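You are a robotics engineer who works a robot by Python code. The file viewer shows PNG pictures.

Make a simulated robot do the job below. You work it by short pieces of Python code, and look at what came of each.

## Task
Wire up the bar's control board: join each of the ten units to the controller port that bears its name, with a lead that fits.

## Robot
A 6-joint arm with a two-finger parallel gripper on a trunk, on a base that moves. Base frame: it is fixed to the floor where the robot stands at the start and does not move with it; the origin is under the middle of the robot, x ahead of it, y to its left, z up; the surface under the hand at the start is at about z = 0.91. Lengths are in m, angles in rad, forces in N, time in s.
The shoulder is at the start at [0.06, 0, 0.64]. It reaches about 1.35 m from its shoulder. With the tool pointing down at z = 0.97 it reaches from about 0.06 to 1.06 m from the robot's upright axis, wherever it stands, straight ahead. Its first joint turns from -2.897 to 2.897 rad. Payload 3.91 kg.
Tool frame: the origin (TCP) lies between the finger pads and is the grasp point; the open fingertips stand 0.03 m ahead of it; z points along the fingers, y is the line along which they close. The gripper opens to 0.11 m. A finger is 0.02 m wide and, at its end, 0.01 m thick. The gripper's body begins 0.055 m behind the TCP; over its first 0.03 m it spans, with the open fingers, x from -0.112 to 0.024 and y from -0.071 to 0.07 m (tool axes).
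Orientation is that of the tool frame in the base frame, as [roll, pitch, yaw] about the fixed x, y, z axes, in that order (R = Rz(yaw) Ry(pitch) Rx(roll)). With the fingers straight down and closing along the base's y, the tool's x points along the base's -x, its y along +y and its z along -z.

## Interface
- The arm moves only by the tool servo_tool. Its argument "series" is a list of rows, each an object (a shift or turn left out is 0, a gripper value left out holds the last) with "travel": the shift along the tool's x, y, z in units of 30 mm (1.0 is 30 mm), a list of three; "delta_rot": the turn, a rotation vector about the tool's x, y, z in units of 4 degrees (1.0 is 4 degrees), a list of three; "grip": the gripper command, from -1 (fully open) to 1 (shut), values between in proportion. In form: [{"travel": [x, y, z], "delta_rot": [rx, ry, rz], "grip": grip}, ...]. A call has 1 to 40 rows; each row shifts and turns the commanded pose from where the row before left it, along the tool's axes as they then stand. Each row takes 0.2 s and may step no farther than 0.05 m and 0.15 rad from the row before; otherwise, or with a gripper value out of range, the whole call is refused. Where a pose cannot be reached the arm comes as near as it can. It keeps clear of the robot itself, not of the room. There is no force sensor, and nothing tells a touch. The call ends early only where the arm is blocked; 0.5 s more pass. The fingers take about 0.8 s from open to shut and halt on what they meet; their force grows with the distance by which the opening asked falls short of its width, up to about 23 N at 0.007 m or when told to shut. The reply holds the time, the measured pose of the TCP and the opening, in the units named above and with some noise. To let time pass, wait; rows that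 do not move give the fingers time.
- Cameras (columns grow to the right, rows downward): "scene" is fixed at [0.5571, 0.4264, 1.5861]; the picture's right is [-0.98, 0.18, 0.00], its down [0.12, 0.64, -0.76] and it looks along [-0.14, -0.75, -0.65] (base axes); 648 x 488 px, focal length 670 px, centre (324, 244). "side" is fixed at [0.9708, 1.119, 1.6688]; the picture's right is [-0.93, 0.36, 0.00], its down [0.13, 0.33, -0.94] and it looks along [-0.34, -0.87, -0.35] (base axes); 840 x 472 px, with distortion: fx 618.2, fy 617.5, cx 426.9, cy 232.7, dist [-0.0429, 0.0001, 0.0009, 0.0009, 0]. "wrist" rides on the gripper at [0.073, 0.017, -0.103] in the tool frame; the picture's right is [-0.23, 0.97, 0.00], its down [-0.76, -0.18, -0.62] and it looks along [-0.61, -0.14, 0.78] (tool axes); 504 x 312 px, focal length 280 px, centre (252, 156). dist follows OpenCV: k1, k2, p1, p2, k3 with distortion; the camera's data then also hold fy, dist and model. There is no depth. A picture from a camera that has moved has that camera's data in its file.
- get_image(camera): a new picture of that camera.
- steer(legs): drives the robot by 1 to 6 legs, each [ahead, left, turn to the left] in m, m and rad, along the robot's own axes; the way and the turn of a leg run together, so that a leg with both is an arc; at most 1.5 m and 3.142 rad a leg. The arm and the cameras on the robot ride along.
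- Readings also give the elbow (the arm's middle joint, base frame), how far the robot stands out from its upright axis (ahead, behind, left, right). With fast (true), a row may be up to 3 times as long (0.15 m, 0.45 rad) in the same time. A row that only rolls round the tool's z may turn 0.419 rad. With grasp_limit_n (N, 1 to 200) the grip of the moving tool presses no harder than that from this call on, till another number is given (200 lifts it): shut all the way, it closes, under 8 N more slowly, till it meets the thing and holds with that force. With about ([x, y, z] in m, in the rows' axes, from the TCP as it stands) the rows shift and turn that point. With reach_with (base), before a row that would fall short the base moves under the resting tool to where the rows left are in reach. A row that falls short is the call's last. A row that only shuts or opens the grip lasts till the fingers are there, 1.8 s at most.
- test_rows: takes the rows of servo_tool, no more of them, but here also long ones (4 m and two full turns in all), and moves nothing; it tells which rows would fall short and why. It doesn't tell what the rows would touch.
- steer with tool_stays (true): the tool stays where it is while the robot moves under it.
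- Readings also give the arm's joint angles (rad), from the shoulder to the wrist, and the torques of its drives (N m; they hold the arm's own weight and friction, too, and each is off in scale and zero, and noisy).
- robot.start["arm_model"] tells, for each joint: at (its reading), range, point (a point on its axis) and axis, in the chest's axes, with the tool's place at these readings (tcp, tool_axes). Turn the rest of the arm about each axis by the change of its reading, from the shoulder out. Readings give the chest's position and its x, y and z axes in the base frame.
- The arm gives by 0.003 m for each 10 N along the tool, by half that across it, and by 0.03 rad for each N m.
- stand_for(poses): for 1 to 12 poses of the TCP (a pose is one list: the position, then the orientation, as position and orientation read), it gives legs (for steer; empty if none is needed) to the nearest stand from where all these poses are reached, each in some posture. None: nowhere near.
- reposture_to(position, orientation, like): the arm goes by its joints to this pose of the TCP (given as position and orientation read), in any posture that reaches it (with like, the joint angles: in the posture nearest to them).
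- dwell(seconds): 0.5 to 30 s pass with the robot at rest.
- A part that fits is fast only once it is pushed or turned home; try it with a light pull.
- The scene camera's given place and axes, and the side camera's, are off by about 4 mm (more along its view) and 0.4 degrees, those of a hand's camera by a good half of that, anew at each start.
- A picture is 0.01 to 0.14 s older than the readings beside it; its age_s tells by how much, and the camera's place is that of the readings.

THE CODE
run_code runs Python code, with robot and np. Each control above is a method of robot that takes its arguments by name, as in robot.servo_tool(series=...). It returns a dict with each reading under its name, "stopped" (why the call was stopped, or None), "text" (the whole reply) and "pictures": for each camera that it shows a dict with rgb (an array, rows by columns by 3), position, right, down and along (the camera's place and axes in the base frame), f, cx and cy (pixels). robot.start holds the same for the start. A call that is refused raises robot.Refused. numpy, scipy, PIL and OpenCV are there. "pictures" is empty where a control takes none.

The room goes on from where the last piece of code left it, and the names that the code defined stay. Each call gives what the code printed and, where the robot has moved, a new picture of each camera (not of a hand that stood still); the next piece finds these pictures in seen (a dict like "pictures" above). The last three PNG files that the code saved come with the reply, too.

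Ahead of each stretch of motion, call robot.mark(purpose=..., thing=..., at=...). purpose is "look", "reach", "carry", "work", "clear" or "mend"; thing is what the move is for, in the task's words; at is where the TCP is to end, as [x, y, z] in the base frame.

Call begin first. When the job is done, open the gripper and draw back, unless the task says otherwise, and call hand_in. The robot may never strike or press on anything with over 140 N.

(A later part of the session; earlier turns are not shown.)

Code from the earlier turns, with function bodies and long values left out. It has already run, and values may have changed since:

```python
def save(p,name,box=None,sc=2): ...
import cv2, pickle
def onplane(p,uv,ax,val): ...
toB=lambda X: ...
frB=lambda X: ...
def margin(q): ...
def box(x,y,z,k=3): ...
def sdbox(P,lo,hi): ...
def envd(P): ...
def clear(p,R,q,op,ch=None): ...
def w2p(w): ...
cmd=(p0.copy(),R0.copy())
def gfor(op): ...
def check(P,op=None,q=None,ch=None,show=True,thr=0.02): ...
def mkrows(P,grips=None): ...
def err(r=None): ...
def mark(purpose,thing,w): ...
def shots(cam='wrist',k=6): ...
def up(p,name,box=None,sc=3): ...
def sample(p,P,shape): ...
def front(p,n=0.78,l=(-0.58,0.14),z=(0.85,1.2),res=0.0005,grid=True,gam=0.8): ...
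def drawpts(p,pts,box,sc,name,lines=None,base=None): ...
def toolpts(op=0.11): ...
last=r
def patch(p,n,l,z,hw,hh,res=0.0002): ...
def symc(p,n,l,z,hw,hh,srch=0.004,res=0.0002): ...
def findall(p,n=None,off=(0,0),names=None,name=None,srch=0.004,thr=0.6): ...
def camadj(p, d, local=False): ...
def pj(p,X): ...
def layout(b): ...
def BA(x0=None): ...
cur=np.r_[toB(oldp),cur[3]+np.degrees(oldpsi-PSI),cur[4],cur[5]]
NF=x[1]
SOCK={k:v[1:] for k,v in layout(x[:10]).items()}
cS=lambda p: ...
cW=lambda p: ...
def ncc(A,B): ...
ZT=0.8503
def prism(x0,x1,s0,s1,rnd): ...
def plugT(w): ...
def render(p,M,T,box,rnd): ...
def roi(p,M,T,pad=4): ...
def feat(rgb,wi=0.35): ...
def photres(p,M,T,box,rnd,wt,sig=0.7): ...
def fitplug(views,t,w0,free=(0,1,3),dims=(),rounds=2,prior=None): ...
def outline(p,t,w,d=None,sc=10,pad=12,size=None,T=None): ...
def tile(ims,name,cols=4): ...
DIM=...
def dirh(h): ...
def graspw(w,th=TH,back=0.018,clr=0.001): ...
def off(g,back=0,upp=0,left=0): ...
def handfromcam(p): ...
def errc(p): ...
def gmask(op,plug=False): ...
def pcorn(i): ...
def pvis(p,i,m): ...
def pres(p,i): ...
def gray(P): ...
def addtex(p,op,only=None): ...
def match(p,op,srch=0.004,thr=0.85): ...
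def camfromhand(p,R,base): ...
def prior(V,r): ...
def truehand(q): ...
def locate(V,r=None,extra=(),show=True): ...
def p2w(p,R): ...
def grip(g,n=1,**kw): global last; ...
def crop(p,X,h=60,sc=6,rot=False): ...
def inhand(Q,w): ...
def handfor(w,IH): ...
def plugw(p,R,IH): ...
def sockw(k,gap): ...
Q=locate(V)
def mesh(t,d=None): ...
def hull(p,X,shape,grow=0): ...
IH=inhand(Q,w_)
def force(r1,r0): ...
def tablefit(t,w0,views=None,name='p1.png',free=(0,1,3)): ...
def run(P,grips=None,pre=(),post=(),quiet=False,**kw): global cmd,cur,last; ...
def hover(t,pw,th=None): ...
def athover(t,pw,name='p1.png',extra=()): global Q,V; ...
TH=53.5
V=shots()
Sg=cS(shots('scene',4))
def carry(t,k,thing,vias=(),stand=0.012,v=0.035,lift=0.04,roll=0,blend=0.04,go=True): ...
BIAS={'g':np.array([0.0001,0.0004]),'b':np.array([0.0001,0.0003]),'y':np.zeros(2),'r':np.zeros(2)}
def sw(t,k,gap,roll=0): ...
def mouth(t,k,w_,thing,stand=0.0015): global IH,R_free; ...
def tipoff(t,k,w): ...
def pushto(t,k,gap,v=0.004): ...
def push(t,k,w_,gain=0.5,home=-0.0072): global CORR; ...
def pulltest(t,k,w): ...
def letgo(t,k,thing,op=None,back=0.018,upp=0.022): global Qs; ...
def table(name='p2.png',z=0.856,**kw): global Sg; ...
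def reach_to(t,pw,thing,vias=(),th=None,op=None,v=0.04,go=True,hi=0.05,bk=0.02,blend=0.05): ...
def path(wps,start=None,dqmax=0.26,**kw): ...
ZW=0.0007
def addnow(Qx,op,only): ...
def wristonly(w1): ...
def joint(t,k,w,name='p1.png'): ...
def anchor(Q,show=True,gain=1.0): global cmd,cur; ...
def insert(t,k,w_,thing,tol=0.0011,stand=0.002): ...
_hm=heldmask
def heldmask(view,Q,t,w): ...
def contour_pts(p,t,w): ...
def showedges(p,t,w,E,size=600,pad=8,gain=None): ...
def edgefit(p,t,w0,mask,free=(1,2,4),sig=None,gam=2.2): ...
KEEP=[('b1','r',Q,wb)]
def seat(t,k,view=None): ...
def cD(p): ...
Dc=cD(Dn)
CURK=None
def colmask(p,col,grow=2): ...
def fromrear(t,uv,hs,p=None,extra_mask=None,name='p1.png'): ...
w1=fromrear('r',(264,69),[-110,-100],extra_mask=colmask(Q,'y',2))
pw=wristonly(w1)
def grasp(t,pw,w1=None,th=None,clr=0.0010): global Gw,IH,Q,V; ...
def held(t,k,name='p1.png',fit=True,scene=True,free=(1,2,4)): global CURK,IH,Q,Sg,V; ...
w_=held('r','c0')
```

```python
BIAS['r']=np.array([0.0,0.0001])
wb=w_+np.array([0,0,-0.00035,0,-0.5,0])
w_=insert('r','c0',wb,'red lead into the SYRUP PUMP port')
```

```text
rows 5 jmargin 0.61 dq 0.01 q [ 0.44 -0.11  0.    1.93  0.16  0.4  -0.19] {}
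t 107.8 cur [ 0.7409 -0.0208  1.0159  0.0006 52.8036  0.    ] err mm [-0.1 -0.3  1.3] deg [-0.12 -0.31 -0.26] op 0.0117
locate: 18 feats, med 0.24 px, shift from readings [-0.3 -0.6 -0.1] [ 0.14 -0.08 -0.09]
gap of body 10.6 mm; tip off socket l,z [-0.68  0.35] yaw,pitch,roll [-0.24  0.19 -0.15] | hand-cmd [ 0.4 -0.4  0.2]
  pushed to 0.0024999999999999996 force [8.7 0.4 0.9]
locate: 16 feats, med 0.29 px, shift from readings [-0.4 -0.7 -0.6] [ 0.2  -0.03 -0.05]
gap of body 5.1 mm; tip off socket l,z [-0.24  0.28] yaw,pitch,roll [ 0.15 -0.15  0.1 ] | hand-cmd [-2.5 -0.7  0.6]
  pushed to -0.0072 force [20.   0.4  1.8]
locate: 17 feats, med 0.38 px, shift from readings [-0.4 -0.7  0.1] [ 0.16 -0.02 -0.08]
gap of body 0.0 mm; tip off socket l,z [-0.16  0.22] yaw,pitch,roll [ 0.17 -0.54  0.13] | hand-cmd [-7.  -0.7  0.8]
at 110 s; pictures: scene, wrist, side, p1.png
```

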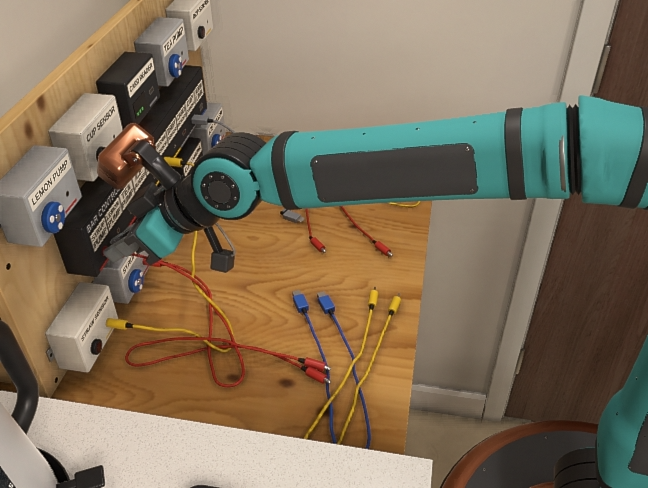

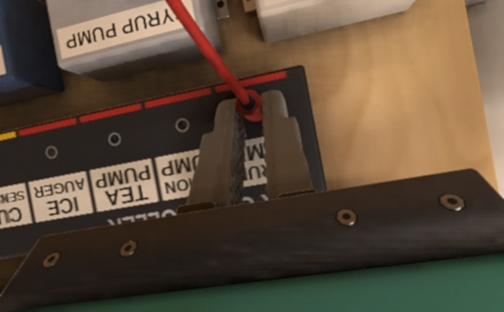

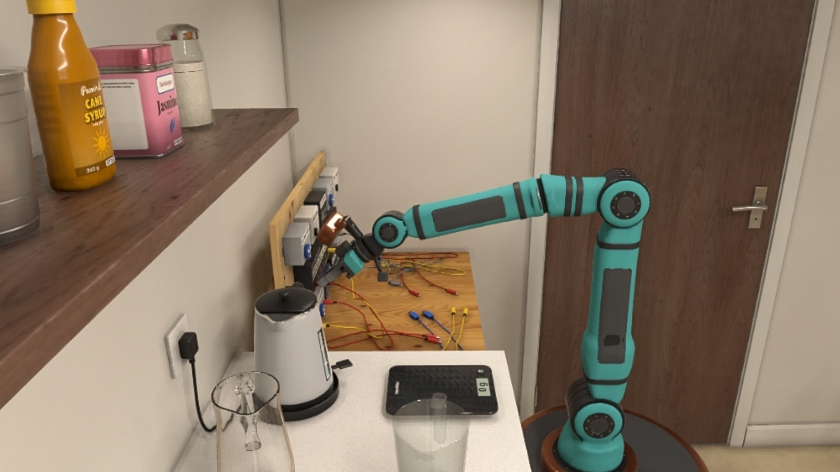

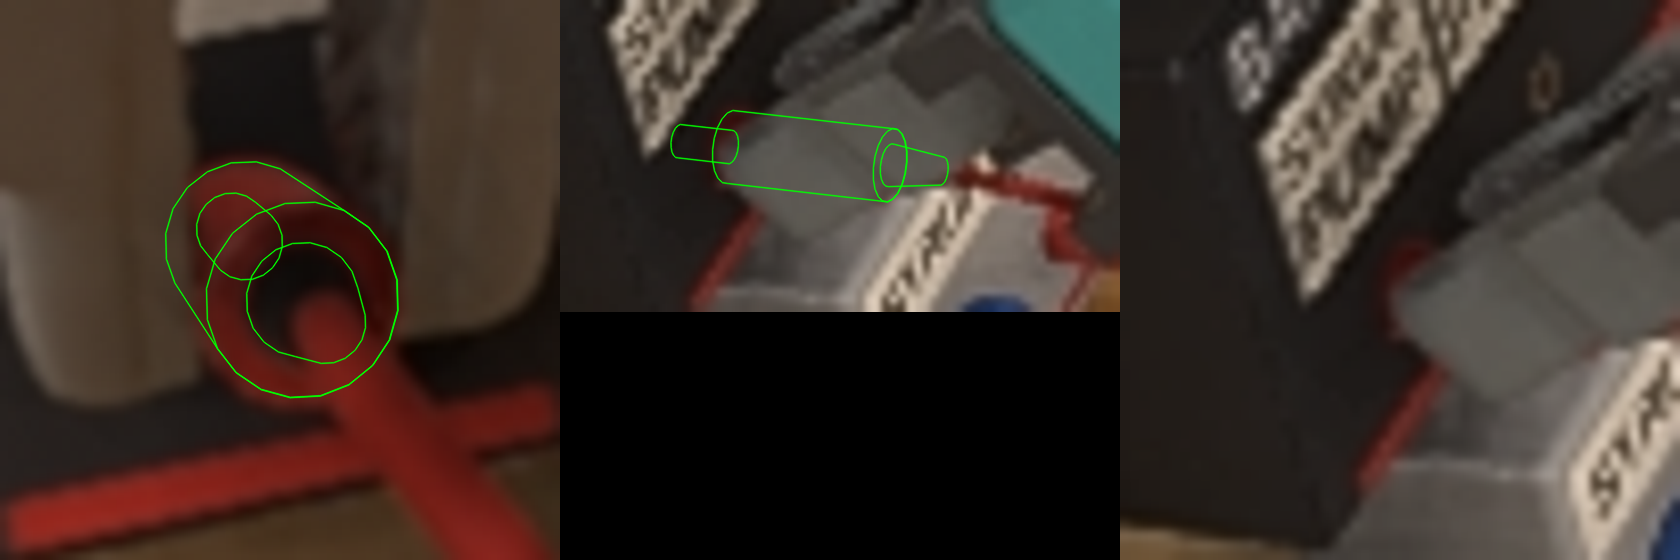

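```python
if pulltest('r','c0',w_):
    letgo('r','c0','red lead in the SYRUP PUMP port');table()
    save(shots('side',4),'p3.png',(310,220,490,360),7)
```

```text
pull: force [-3.7 -2.5  1.6]
locate: 17 feats, med 0.30 px, shift from readings [-0.4 -0.2  0.4] [ 0.21 -0.03 -0.04]
gap of body 0.2 mm; tip off socket l,z [-0.08  0.24] yaw,pitch,roll [0.3  0.1  0.09] | hand-cmd [ 1.3 -0.3  0.2]
  came out by 0.13 mm
locate: 18 feats, med 0.32 px, shift from readings [-0.2  0.1  0.7] [ 0.07 -0.1   0.09]
seated plug off [ 0.   -0.22  0.92 -0.04  1.21  0.  ] cost 1.77
at 113 s; pictures: scene, wrist, side, p1.png, p2.png, p3.png
```

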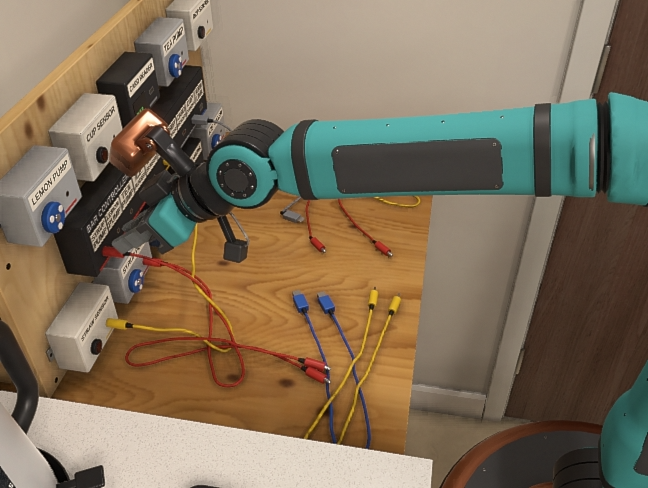

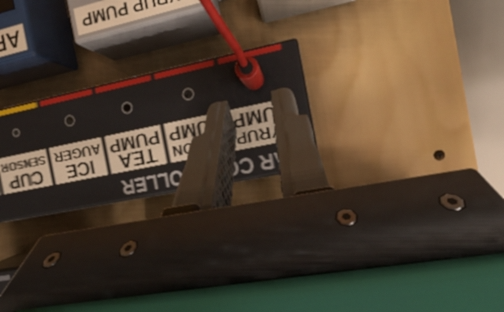

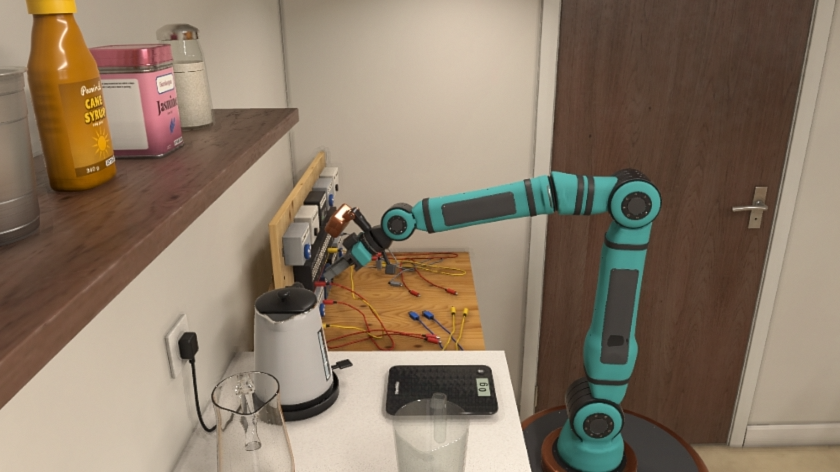

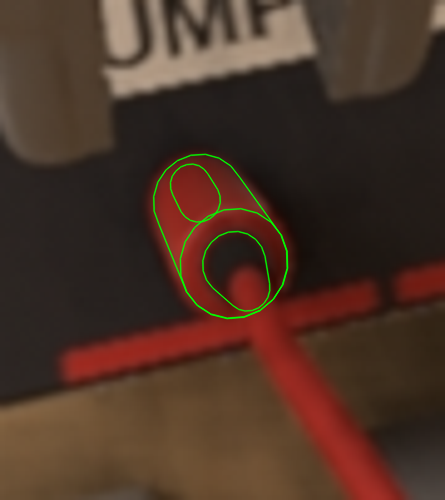

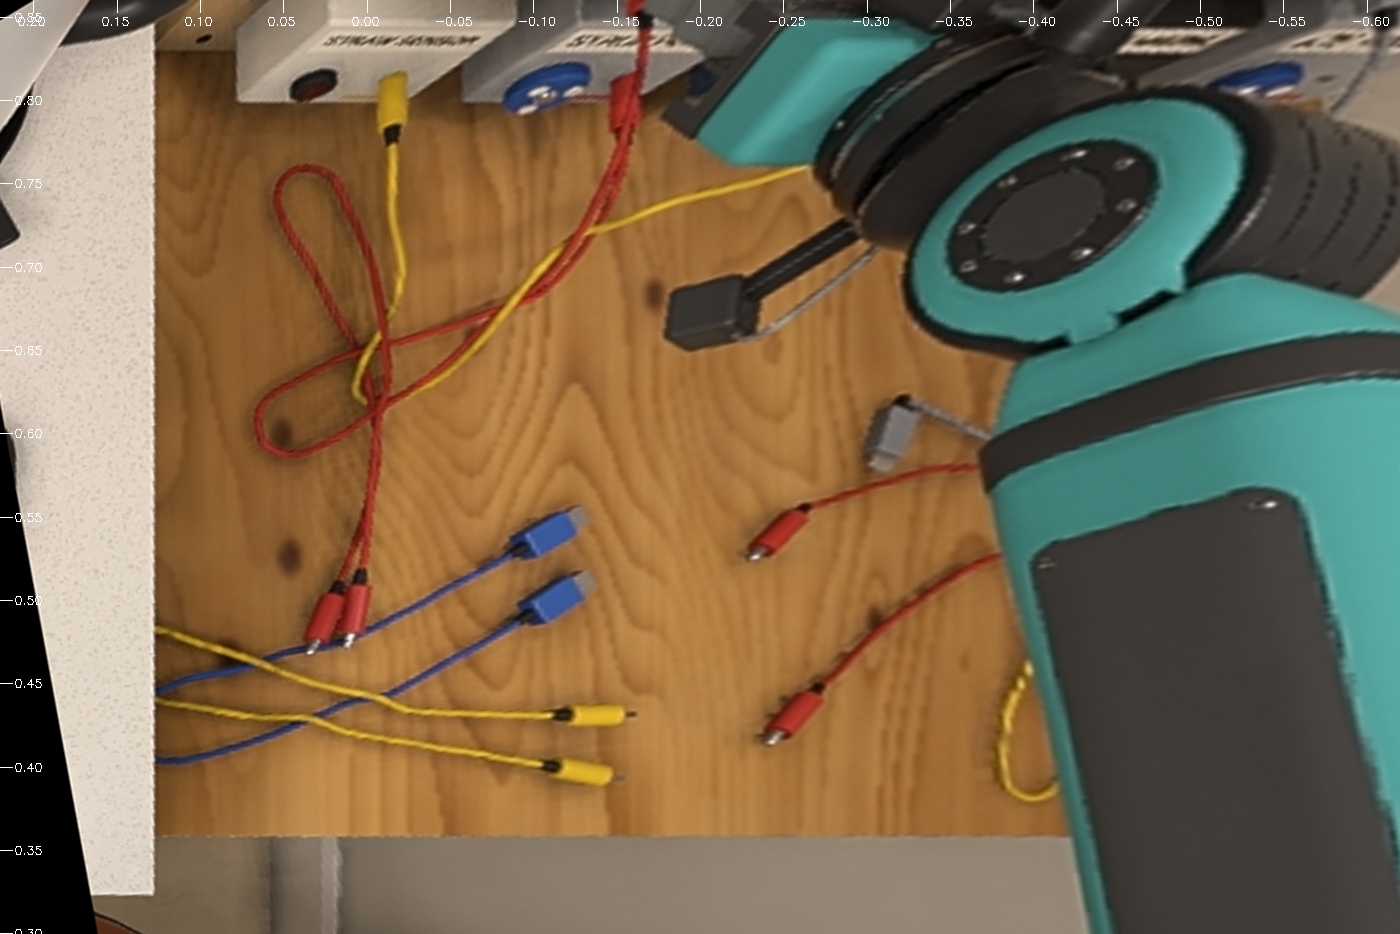

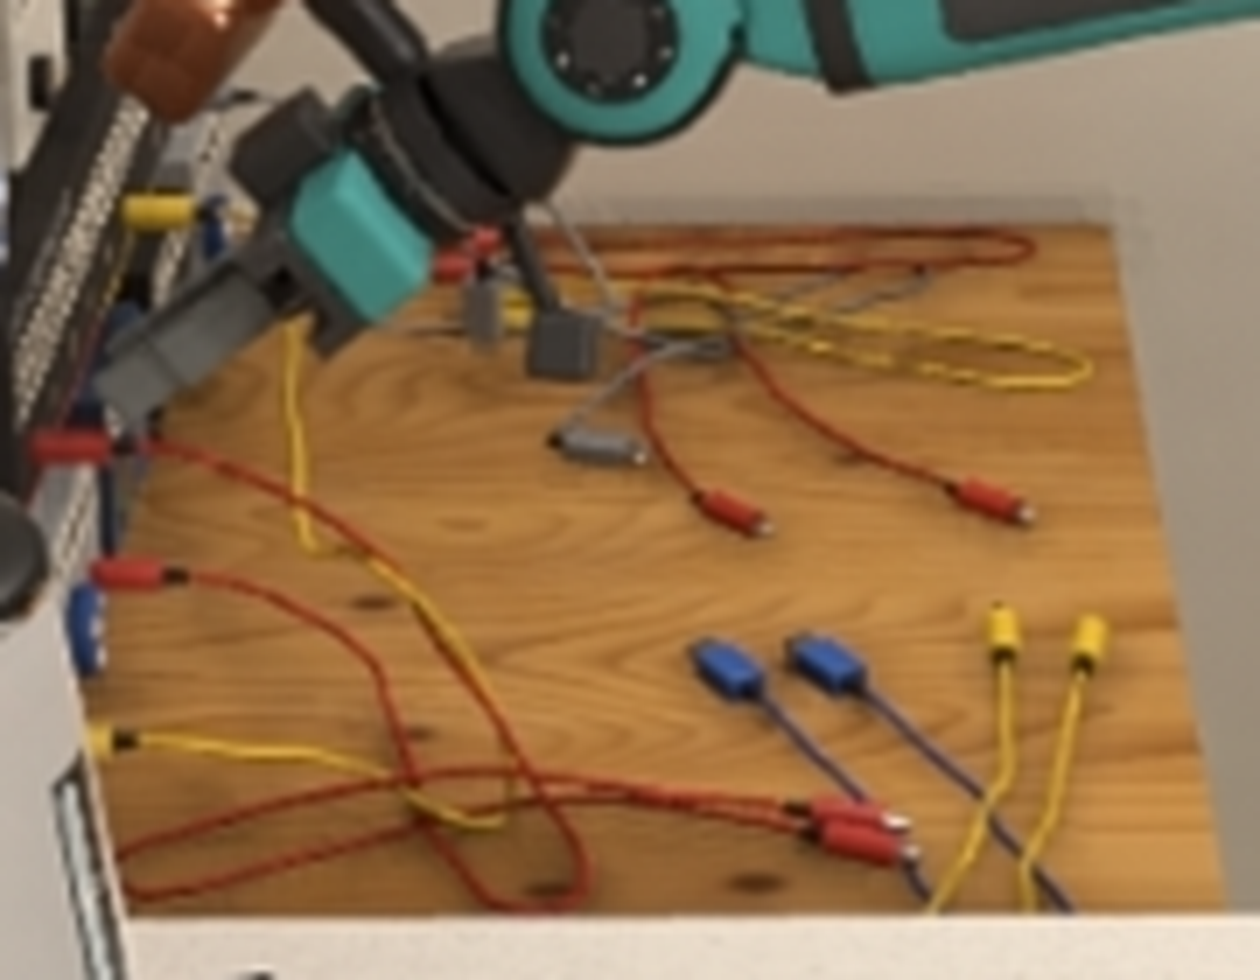

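```python
CURK=None
DIM['b'].update(th=0.0075,tw=0.0115,H=0.011)
pw=tablefit('b',[0.546,-0.118,-60],[Sg],name='p2.png')
reach_to('b',pw,'blue lead for ARM LINK',vias=[[0.62,-0.04,1.04,-15,53,0]],hi=0.05,bk=0.015,op=0.028)
w1=athover('b',pw)
wq,dq,c_=fitplug([Q,Sg],'b',pw,free=(0,1,2,3),dims=('W','H','tl','th'),rounds=3);print(wq,dq,c_)
tile([outline(Q,'b',wq,dq,size=560,pad=10)[::-1,::-1],outline(Sg,'b',wq,dq,size=560,pad=6)],'p3.png')
```

```text
plug b [  0.5456  -0.1174   0.8558 -59.9963   0.       0.    ] cost 1.87
rows 14 jmargin 0.25 dq 0.24 q [ 0.26 -0.28  0.    2.32 -1.09  0.98  1.75] {}
t 116.5 cur [  0.5235  -0.0792   0.8952 -59.9963  53.5      0.    ] err mm [-0.4 -0.3 -2.4] deg [ 0.25 -0.12  0.05] op 0.0278
locate: 10 feats, med 0.15 px, shift from readings [ 0.3 -1.2  0.2] [-0.28  0.13 -0.1 ]
wrist fit: along 3.9 left -0.3 mm, heading -60.0 (-0.0) cost 1.35 | hand-cmd [ 0.5 -1.5 -0.8]
[  0.5453  -0.1165   0.8571 -60.239    0.       0.    ] {'L': 0.028, 'W': np.float64(0.0157761493328561), 'H': np.float64(0.010444413935115616), 'tl': np.float64(0.010785174165193598), 'tw': 0.0115, 'th': np.float64(0.007988306772760623), 'r0': 0.0069, 'r1': 0.0046, 'rl': 0.009, 'cd': 0.0039} 1.3974738837017895
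at 117 s; pictures: scene, wrist, side, p2.png, p1.png, p3.png
```

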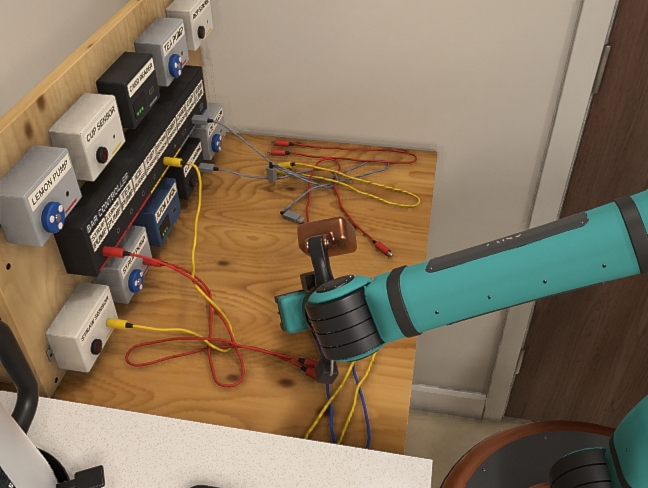

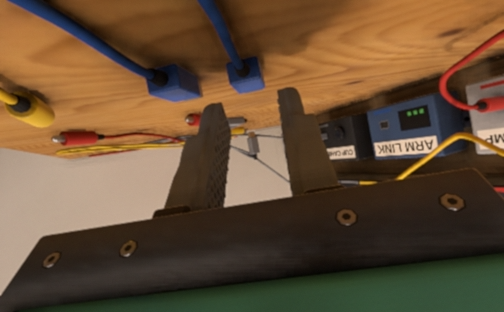

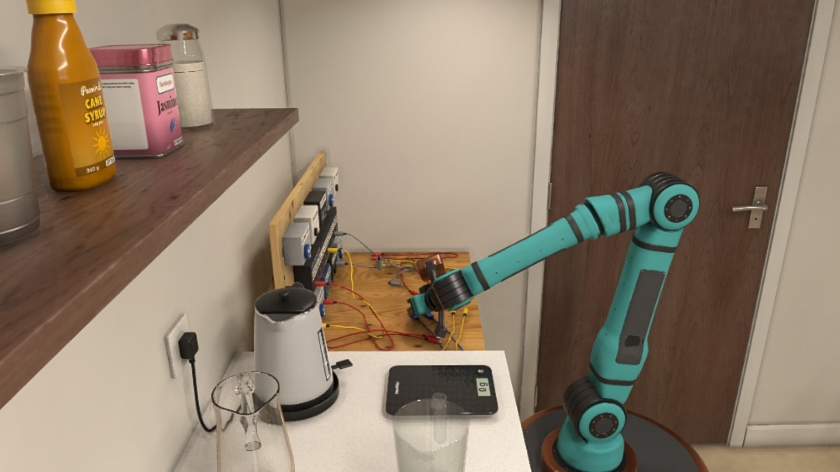

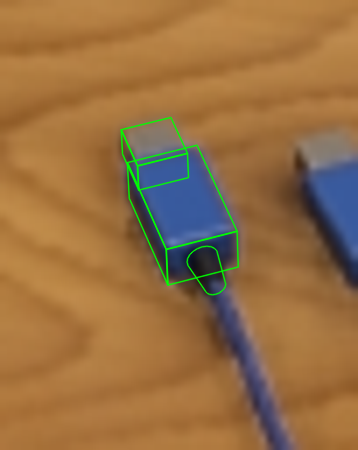

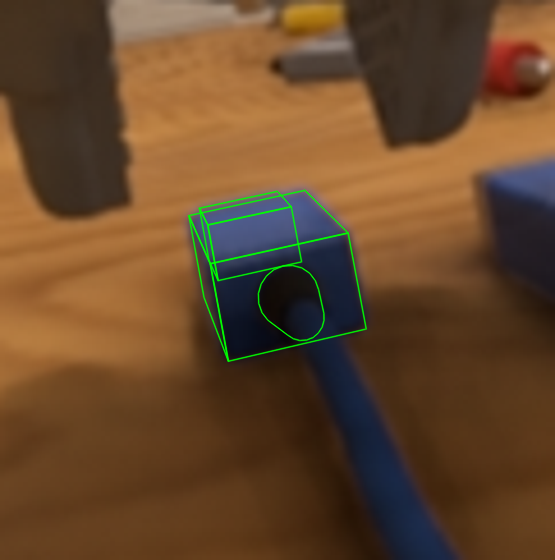

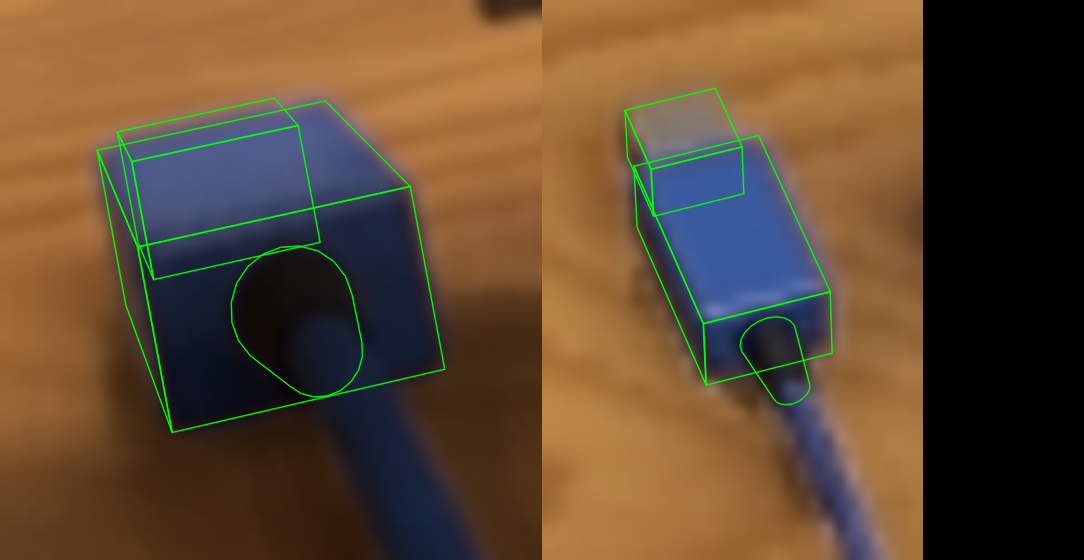

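```python
DIM['b'].update(th=0.0078,tw=0.0115,H=0.0115,tl=0.011)
w1[2]=ZT+0.00575;w1[:2]-=dirh(w1[3])[:2]*0.0008
grasp('b',pw,w1)
carry('b','b2','blue lead to the ARM LINK unit',vias=[[0.60,-0.235,0.925,-12,52.5,0],[0.66,-0.248,0.918,0,52.3,0]],lift=0.035,stand=0.014)
w_=held('b','b2')
```

```text
height corr 0.0 mm
rows 4 jmargin 0.23 dq 0.02 q [ 0.28 -0.26  0.    2.34 -1.12  0.95  1.78] {}
t 118.2 cur [  0.5275  -0.0861   0.8772 -60.0094  53.5      0.    ] err mm [ 0.5  1.7 -0.1] deg [ 0.08 -0.17 -0.21] op 0.0161
locate: 15 feats, med 0.21 px, shift from readings [-0.1 -1.2 -0.1] [-0.13  0.02 -0.21]
anchor: off by [0.1 0.1 0.4] [-0.2   0.11 -0.02]
in hand [-0.0056  0.0006  0.0409] opening 0.0161
rows 19 jmargin 0.24 dq 0.25 q [ 0.85  0.03  0.    1.98  0.95  0.47 -1.2 ] {}
t 122.6 cur [ 0.7271 -0.2454  0.9176  0.0006 52.2128  0.    ] err mm [-0.7  0.7 -1.2] deg [ 0.26 -0.33  0.02] op 0.016
locate: 11 feats, med 0.13 px, shift from readings [ 0.6 -0.  -0.3] [ 0.06 -0.05 -0.13]
shading fit [0.   0.12 0.28 0.   0.73 0.  ] cost 0.83
edge fit    [ 0.    0.06 -0.17  0.    0.24  0.  ] {'front': 0, 'rear': 8, 'rel': 16} 0.14
edge fit    [ 0.    0.16 -1.1   0.   -2.11  0.  ] {'front': 5, 'rear': 18, 'rel': 13} 0.31
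gap of body 24.1 mm; tip off socket l,z [ 0.86 -1.59] yaw,pitch,roll [0.01 0.53 0.13] | hand-cmd [ 0.8  0.8 -1.4]
at 123 s; pictures: scene, wrist, side, p1.png
```

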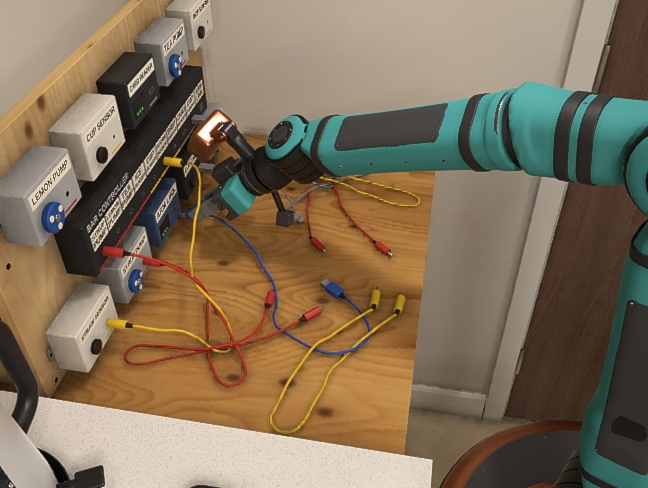

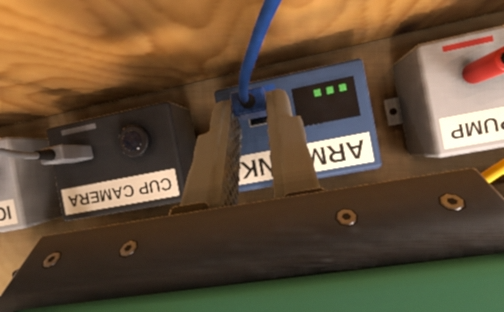

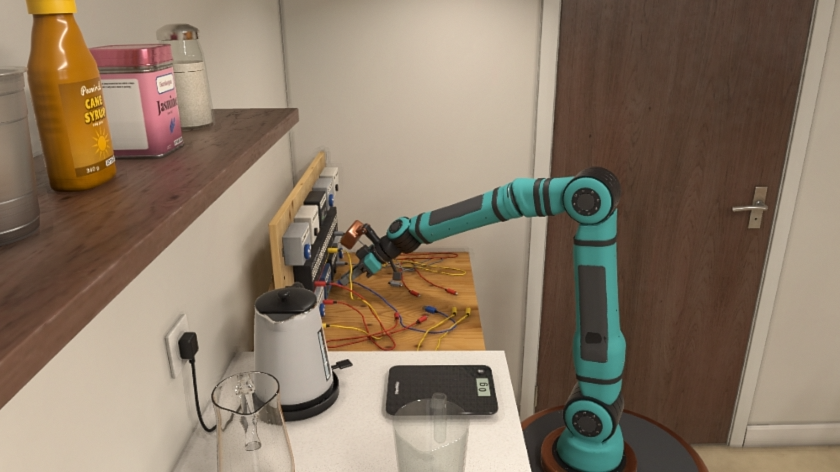

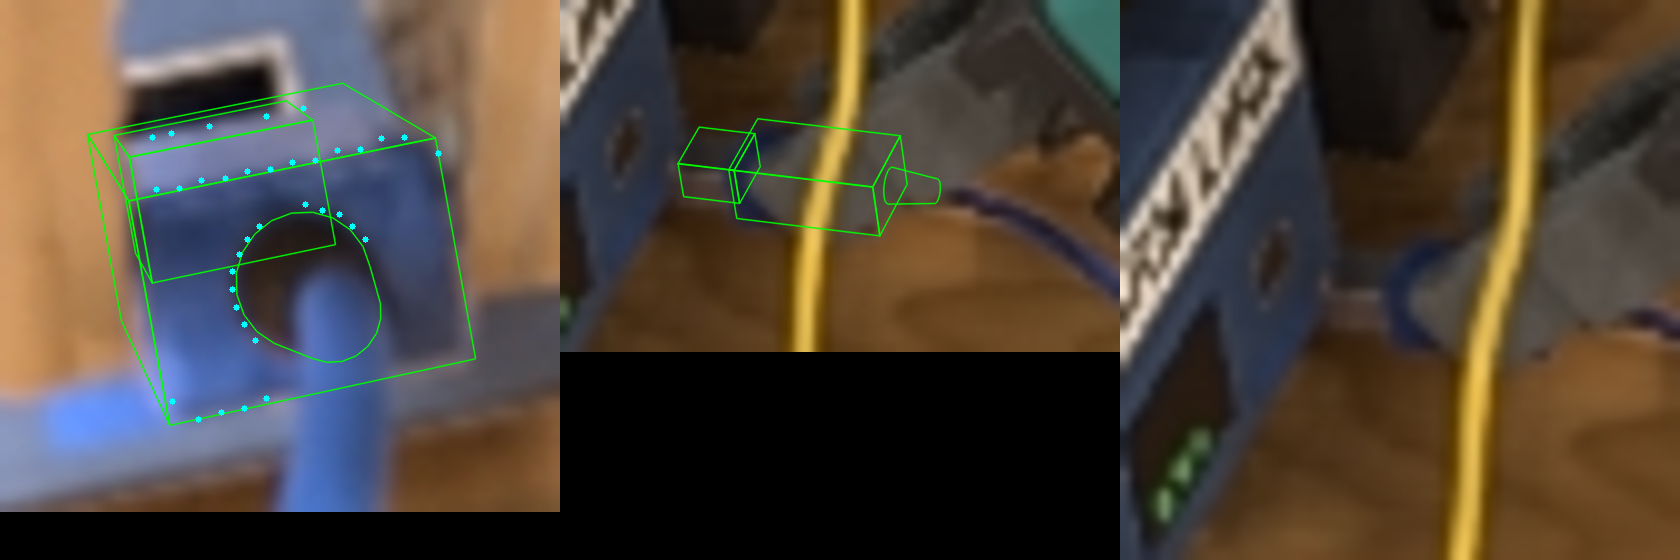

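```python
DIM['b'].update(H=0.012)
w0=w_+np.array([0,0,-0.0008,0,-1.8,0]);m=_hm(Q,Q,'b',w0);ws=[]
for gam in(0.5,1.0,2.2):
    we,E,n_,rms=edgefit(Q,'b',w0,m,gam=gam);ws.append(we);print(((we-w0)*[1e3,1e3,1e3,1,1,1]).round(2),tipoff('b','b2',we)*1e3,we[4],n_,rms)
wb=ws[2]
tile([showedges(Q,'b',wb,E),outline(Sg,'b',wb,size=700,pad=8)],'p1.png')
print(symc(Sg,NF,*SOCK['b2'],0.0105,0.0065,0.003),SOCK['b2'])
```

```text
[ 0.   -0.09  0.03  0.    0.48  0.  ] [ 0.7717 -2.6116] -0.7962109939681721 {'front': 7, 'rear': 5, 'rel': 15} 0.07949900475333505
[ 0.   -0.02 -0.14  0.   -0.05  0.  ] [ 0.8384 -2.8838] -1.3269196212019994 {'front': 7, 'rear': 15, 'rel': 15} 0.1894927599162475
[ 0.    0.06 -0.42  0.   -0.84  0.  ] [ 0.9198 -3.3138] -2.115538754480279 {'front': 7, 'rear': 16, 'rel': 13} 0.37036852164319695
(np.float64(-0.24486612691716572), np.float64(0.8965650715779759), np.float64(0.7521919012069702)) [-0.2448  0.897 ]
at 123 s; pictures: p1.png
```

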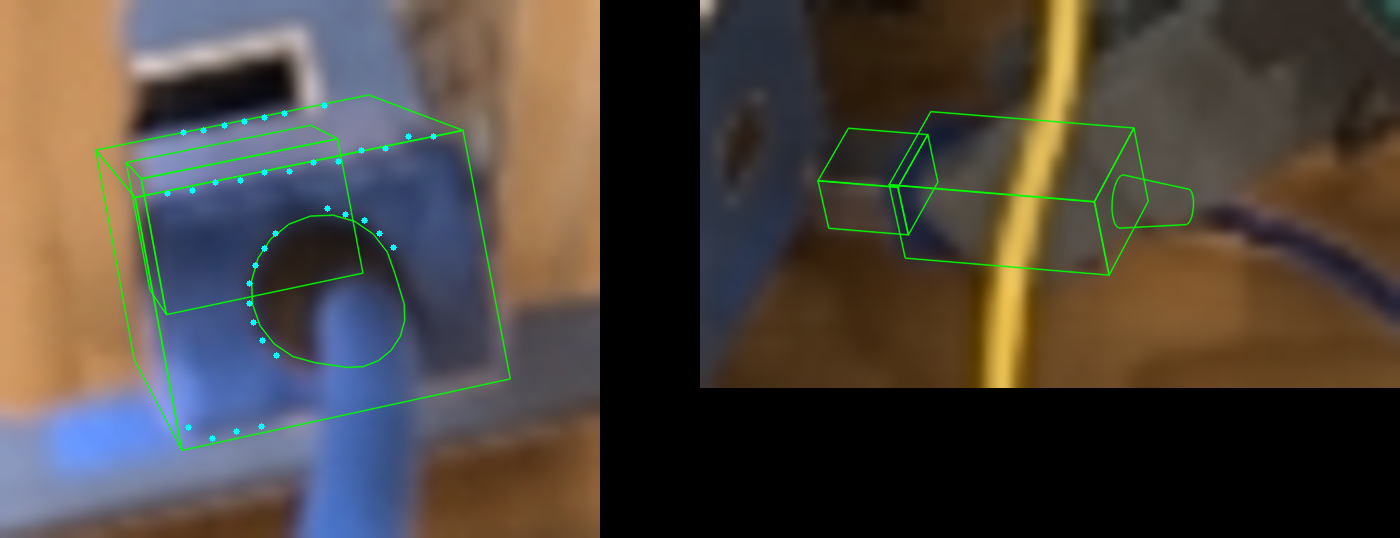

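```python
BIAS['b']=np.array([0.0,0.0001])
wb=0.5*(ws[1]+ws[2]);wb[0]+=0.0005;wb[4]=-1.4;print(tipoff('b','b2',wb)*1e3)
w_=insert('b','b2',wb,'blue lead into the ARM LINK unit')
```

```text
[ 0.9791 -2.8371]
rows 4 jmargin 0.58 dq 0.02 q [ 0.84  0.04  0.    1.98  1.02  0.45 -1.27] {}
t 124.6 cur [ 0.7379 -0.2456  0.9179  0.0043 53.8938 -0.0001] err mm [-0.8  0.9 -0.2] deg [0.09 0.15 0.14] op 0.016
locate: 11 feats, med 0.16 px, shift from readings [-0.4 -0.3 -0.3] [ 0.04 -0.11 -0.16]
gap of body 13.4 mm; tip off socket l,z [-0.13 -0.27] yaw,pitch,roll [ 0.04 -0.18 -0.07] | hand-cmd [-0.4 -0.1 -0.1]
  pushed to 0.0045 force [4.5 1.1 1.1]
locate: 11 feats, med 0.21 px, shift from readings [ 0.3  0.  -0.6] [ 0.01 -0.09 -0.13]
gap of body 6.8 mm; tip off socket l,z [-0.19  0.21] yaw,pitch,roll [ 0.08 -0.52 -0.05] | hand-cmd [-2.1 -0.3  0.5]
  pushed to -0.0072 force [19.4 -1.1  1.2]
locate: 11 feats, med 0.23 px, shift from readings [ 0.8 -0.1  0.1] [-0.04 -0.03 -0.13]
gap of body 0.4 mm; tip off socket l,z [-0.02  0.13] yaw,pitch,roll [ 0.12 -0.88  0.04] | hand-cmd [-7.3 -0.2  0.7]
at 129 s; pictures: scene, wrist, side, p1.png
```

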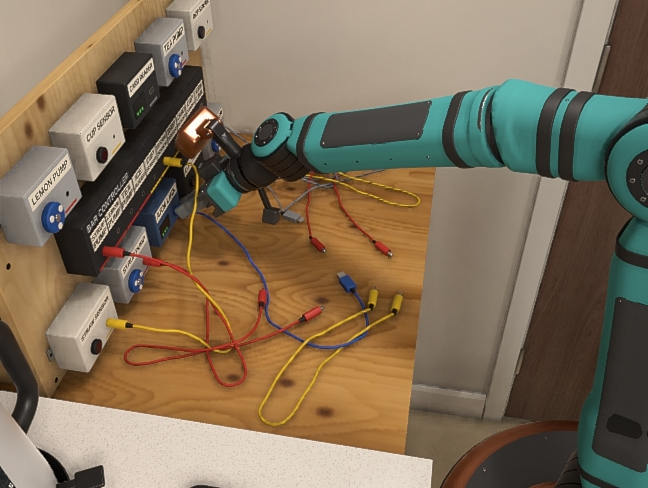

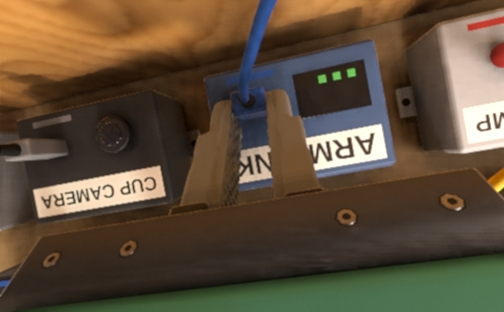

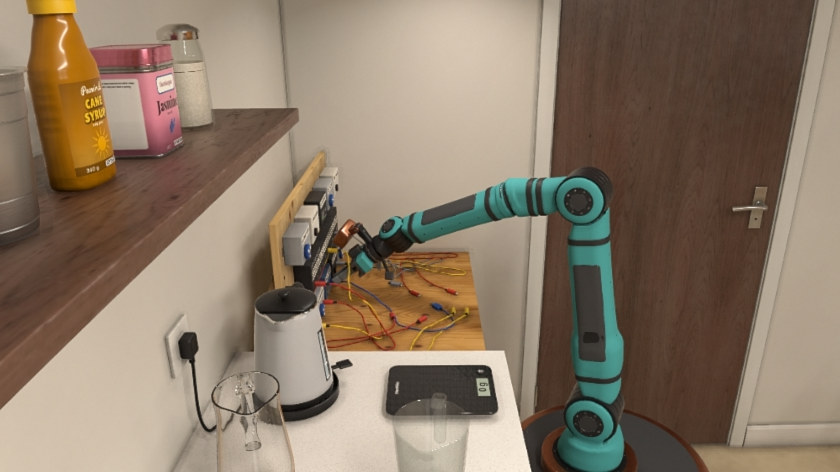

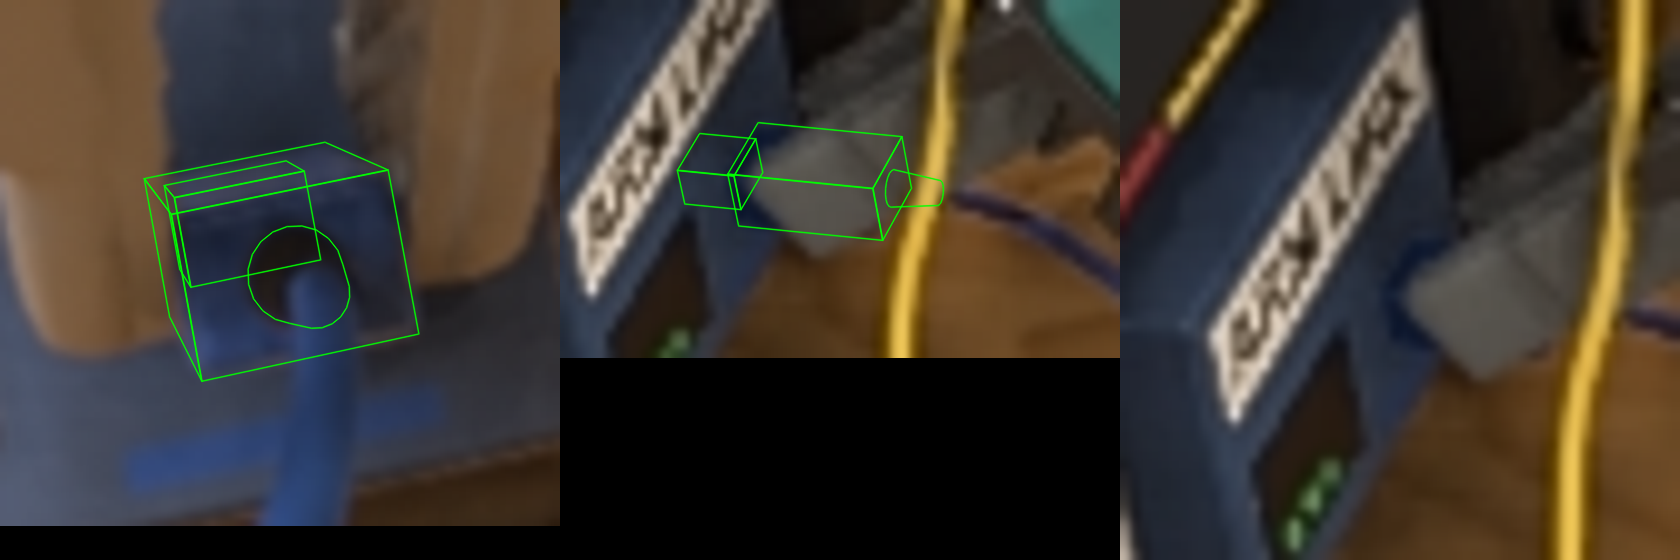

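```python
if pulltest('b','b2',w_):
    letgo('b','b2','blue lead in the ARM LINK unit',back=0.04,upp=0.022,op=0.027);table()
    up(shots(),'p3.png')
```

```text
pull: force [-3.6  1.9 -0.2]
locate: 11 feats, med 0.22 px, shift from readings [1.2 0.4 0.3] [ 0.03 -0.01 -0.14]
gap of body 0.4 mm; tip off socket l,z [0.06 0.18] yaw,pitch,roll [ 0.04 -0.14 -0.08] | hand-cmd [1.6 0.1 0.3]
  came out by -0.02 mm
locate: 11 feats, med 0.23 px, shift from readings [-0.2 -0.3  0.1] [-0.01 -0.13 -0.16]
seated plug off [ 0.   -0.48 -0.   -1.78  0.45  0.  ] cost 1.99
at 132 s; pictures: scene, wrist, side, p1.png, p2.png, p3.png
```

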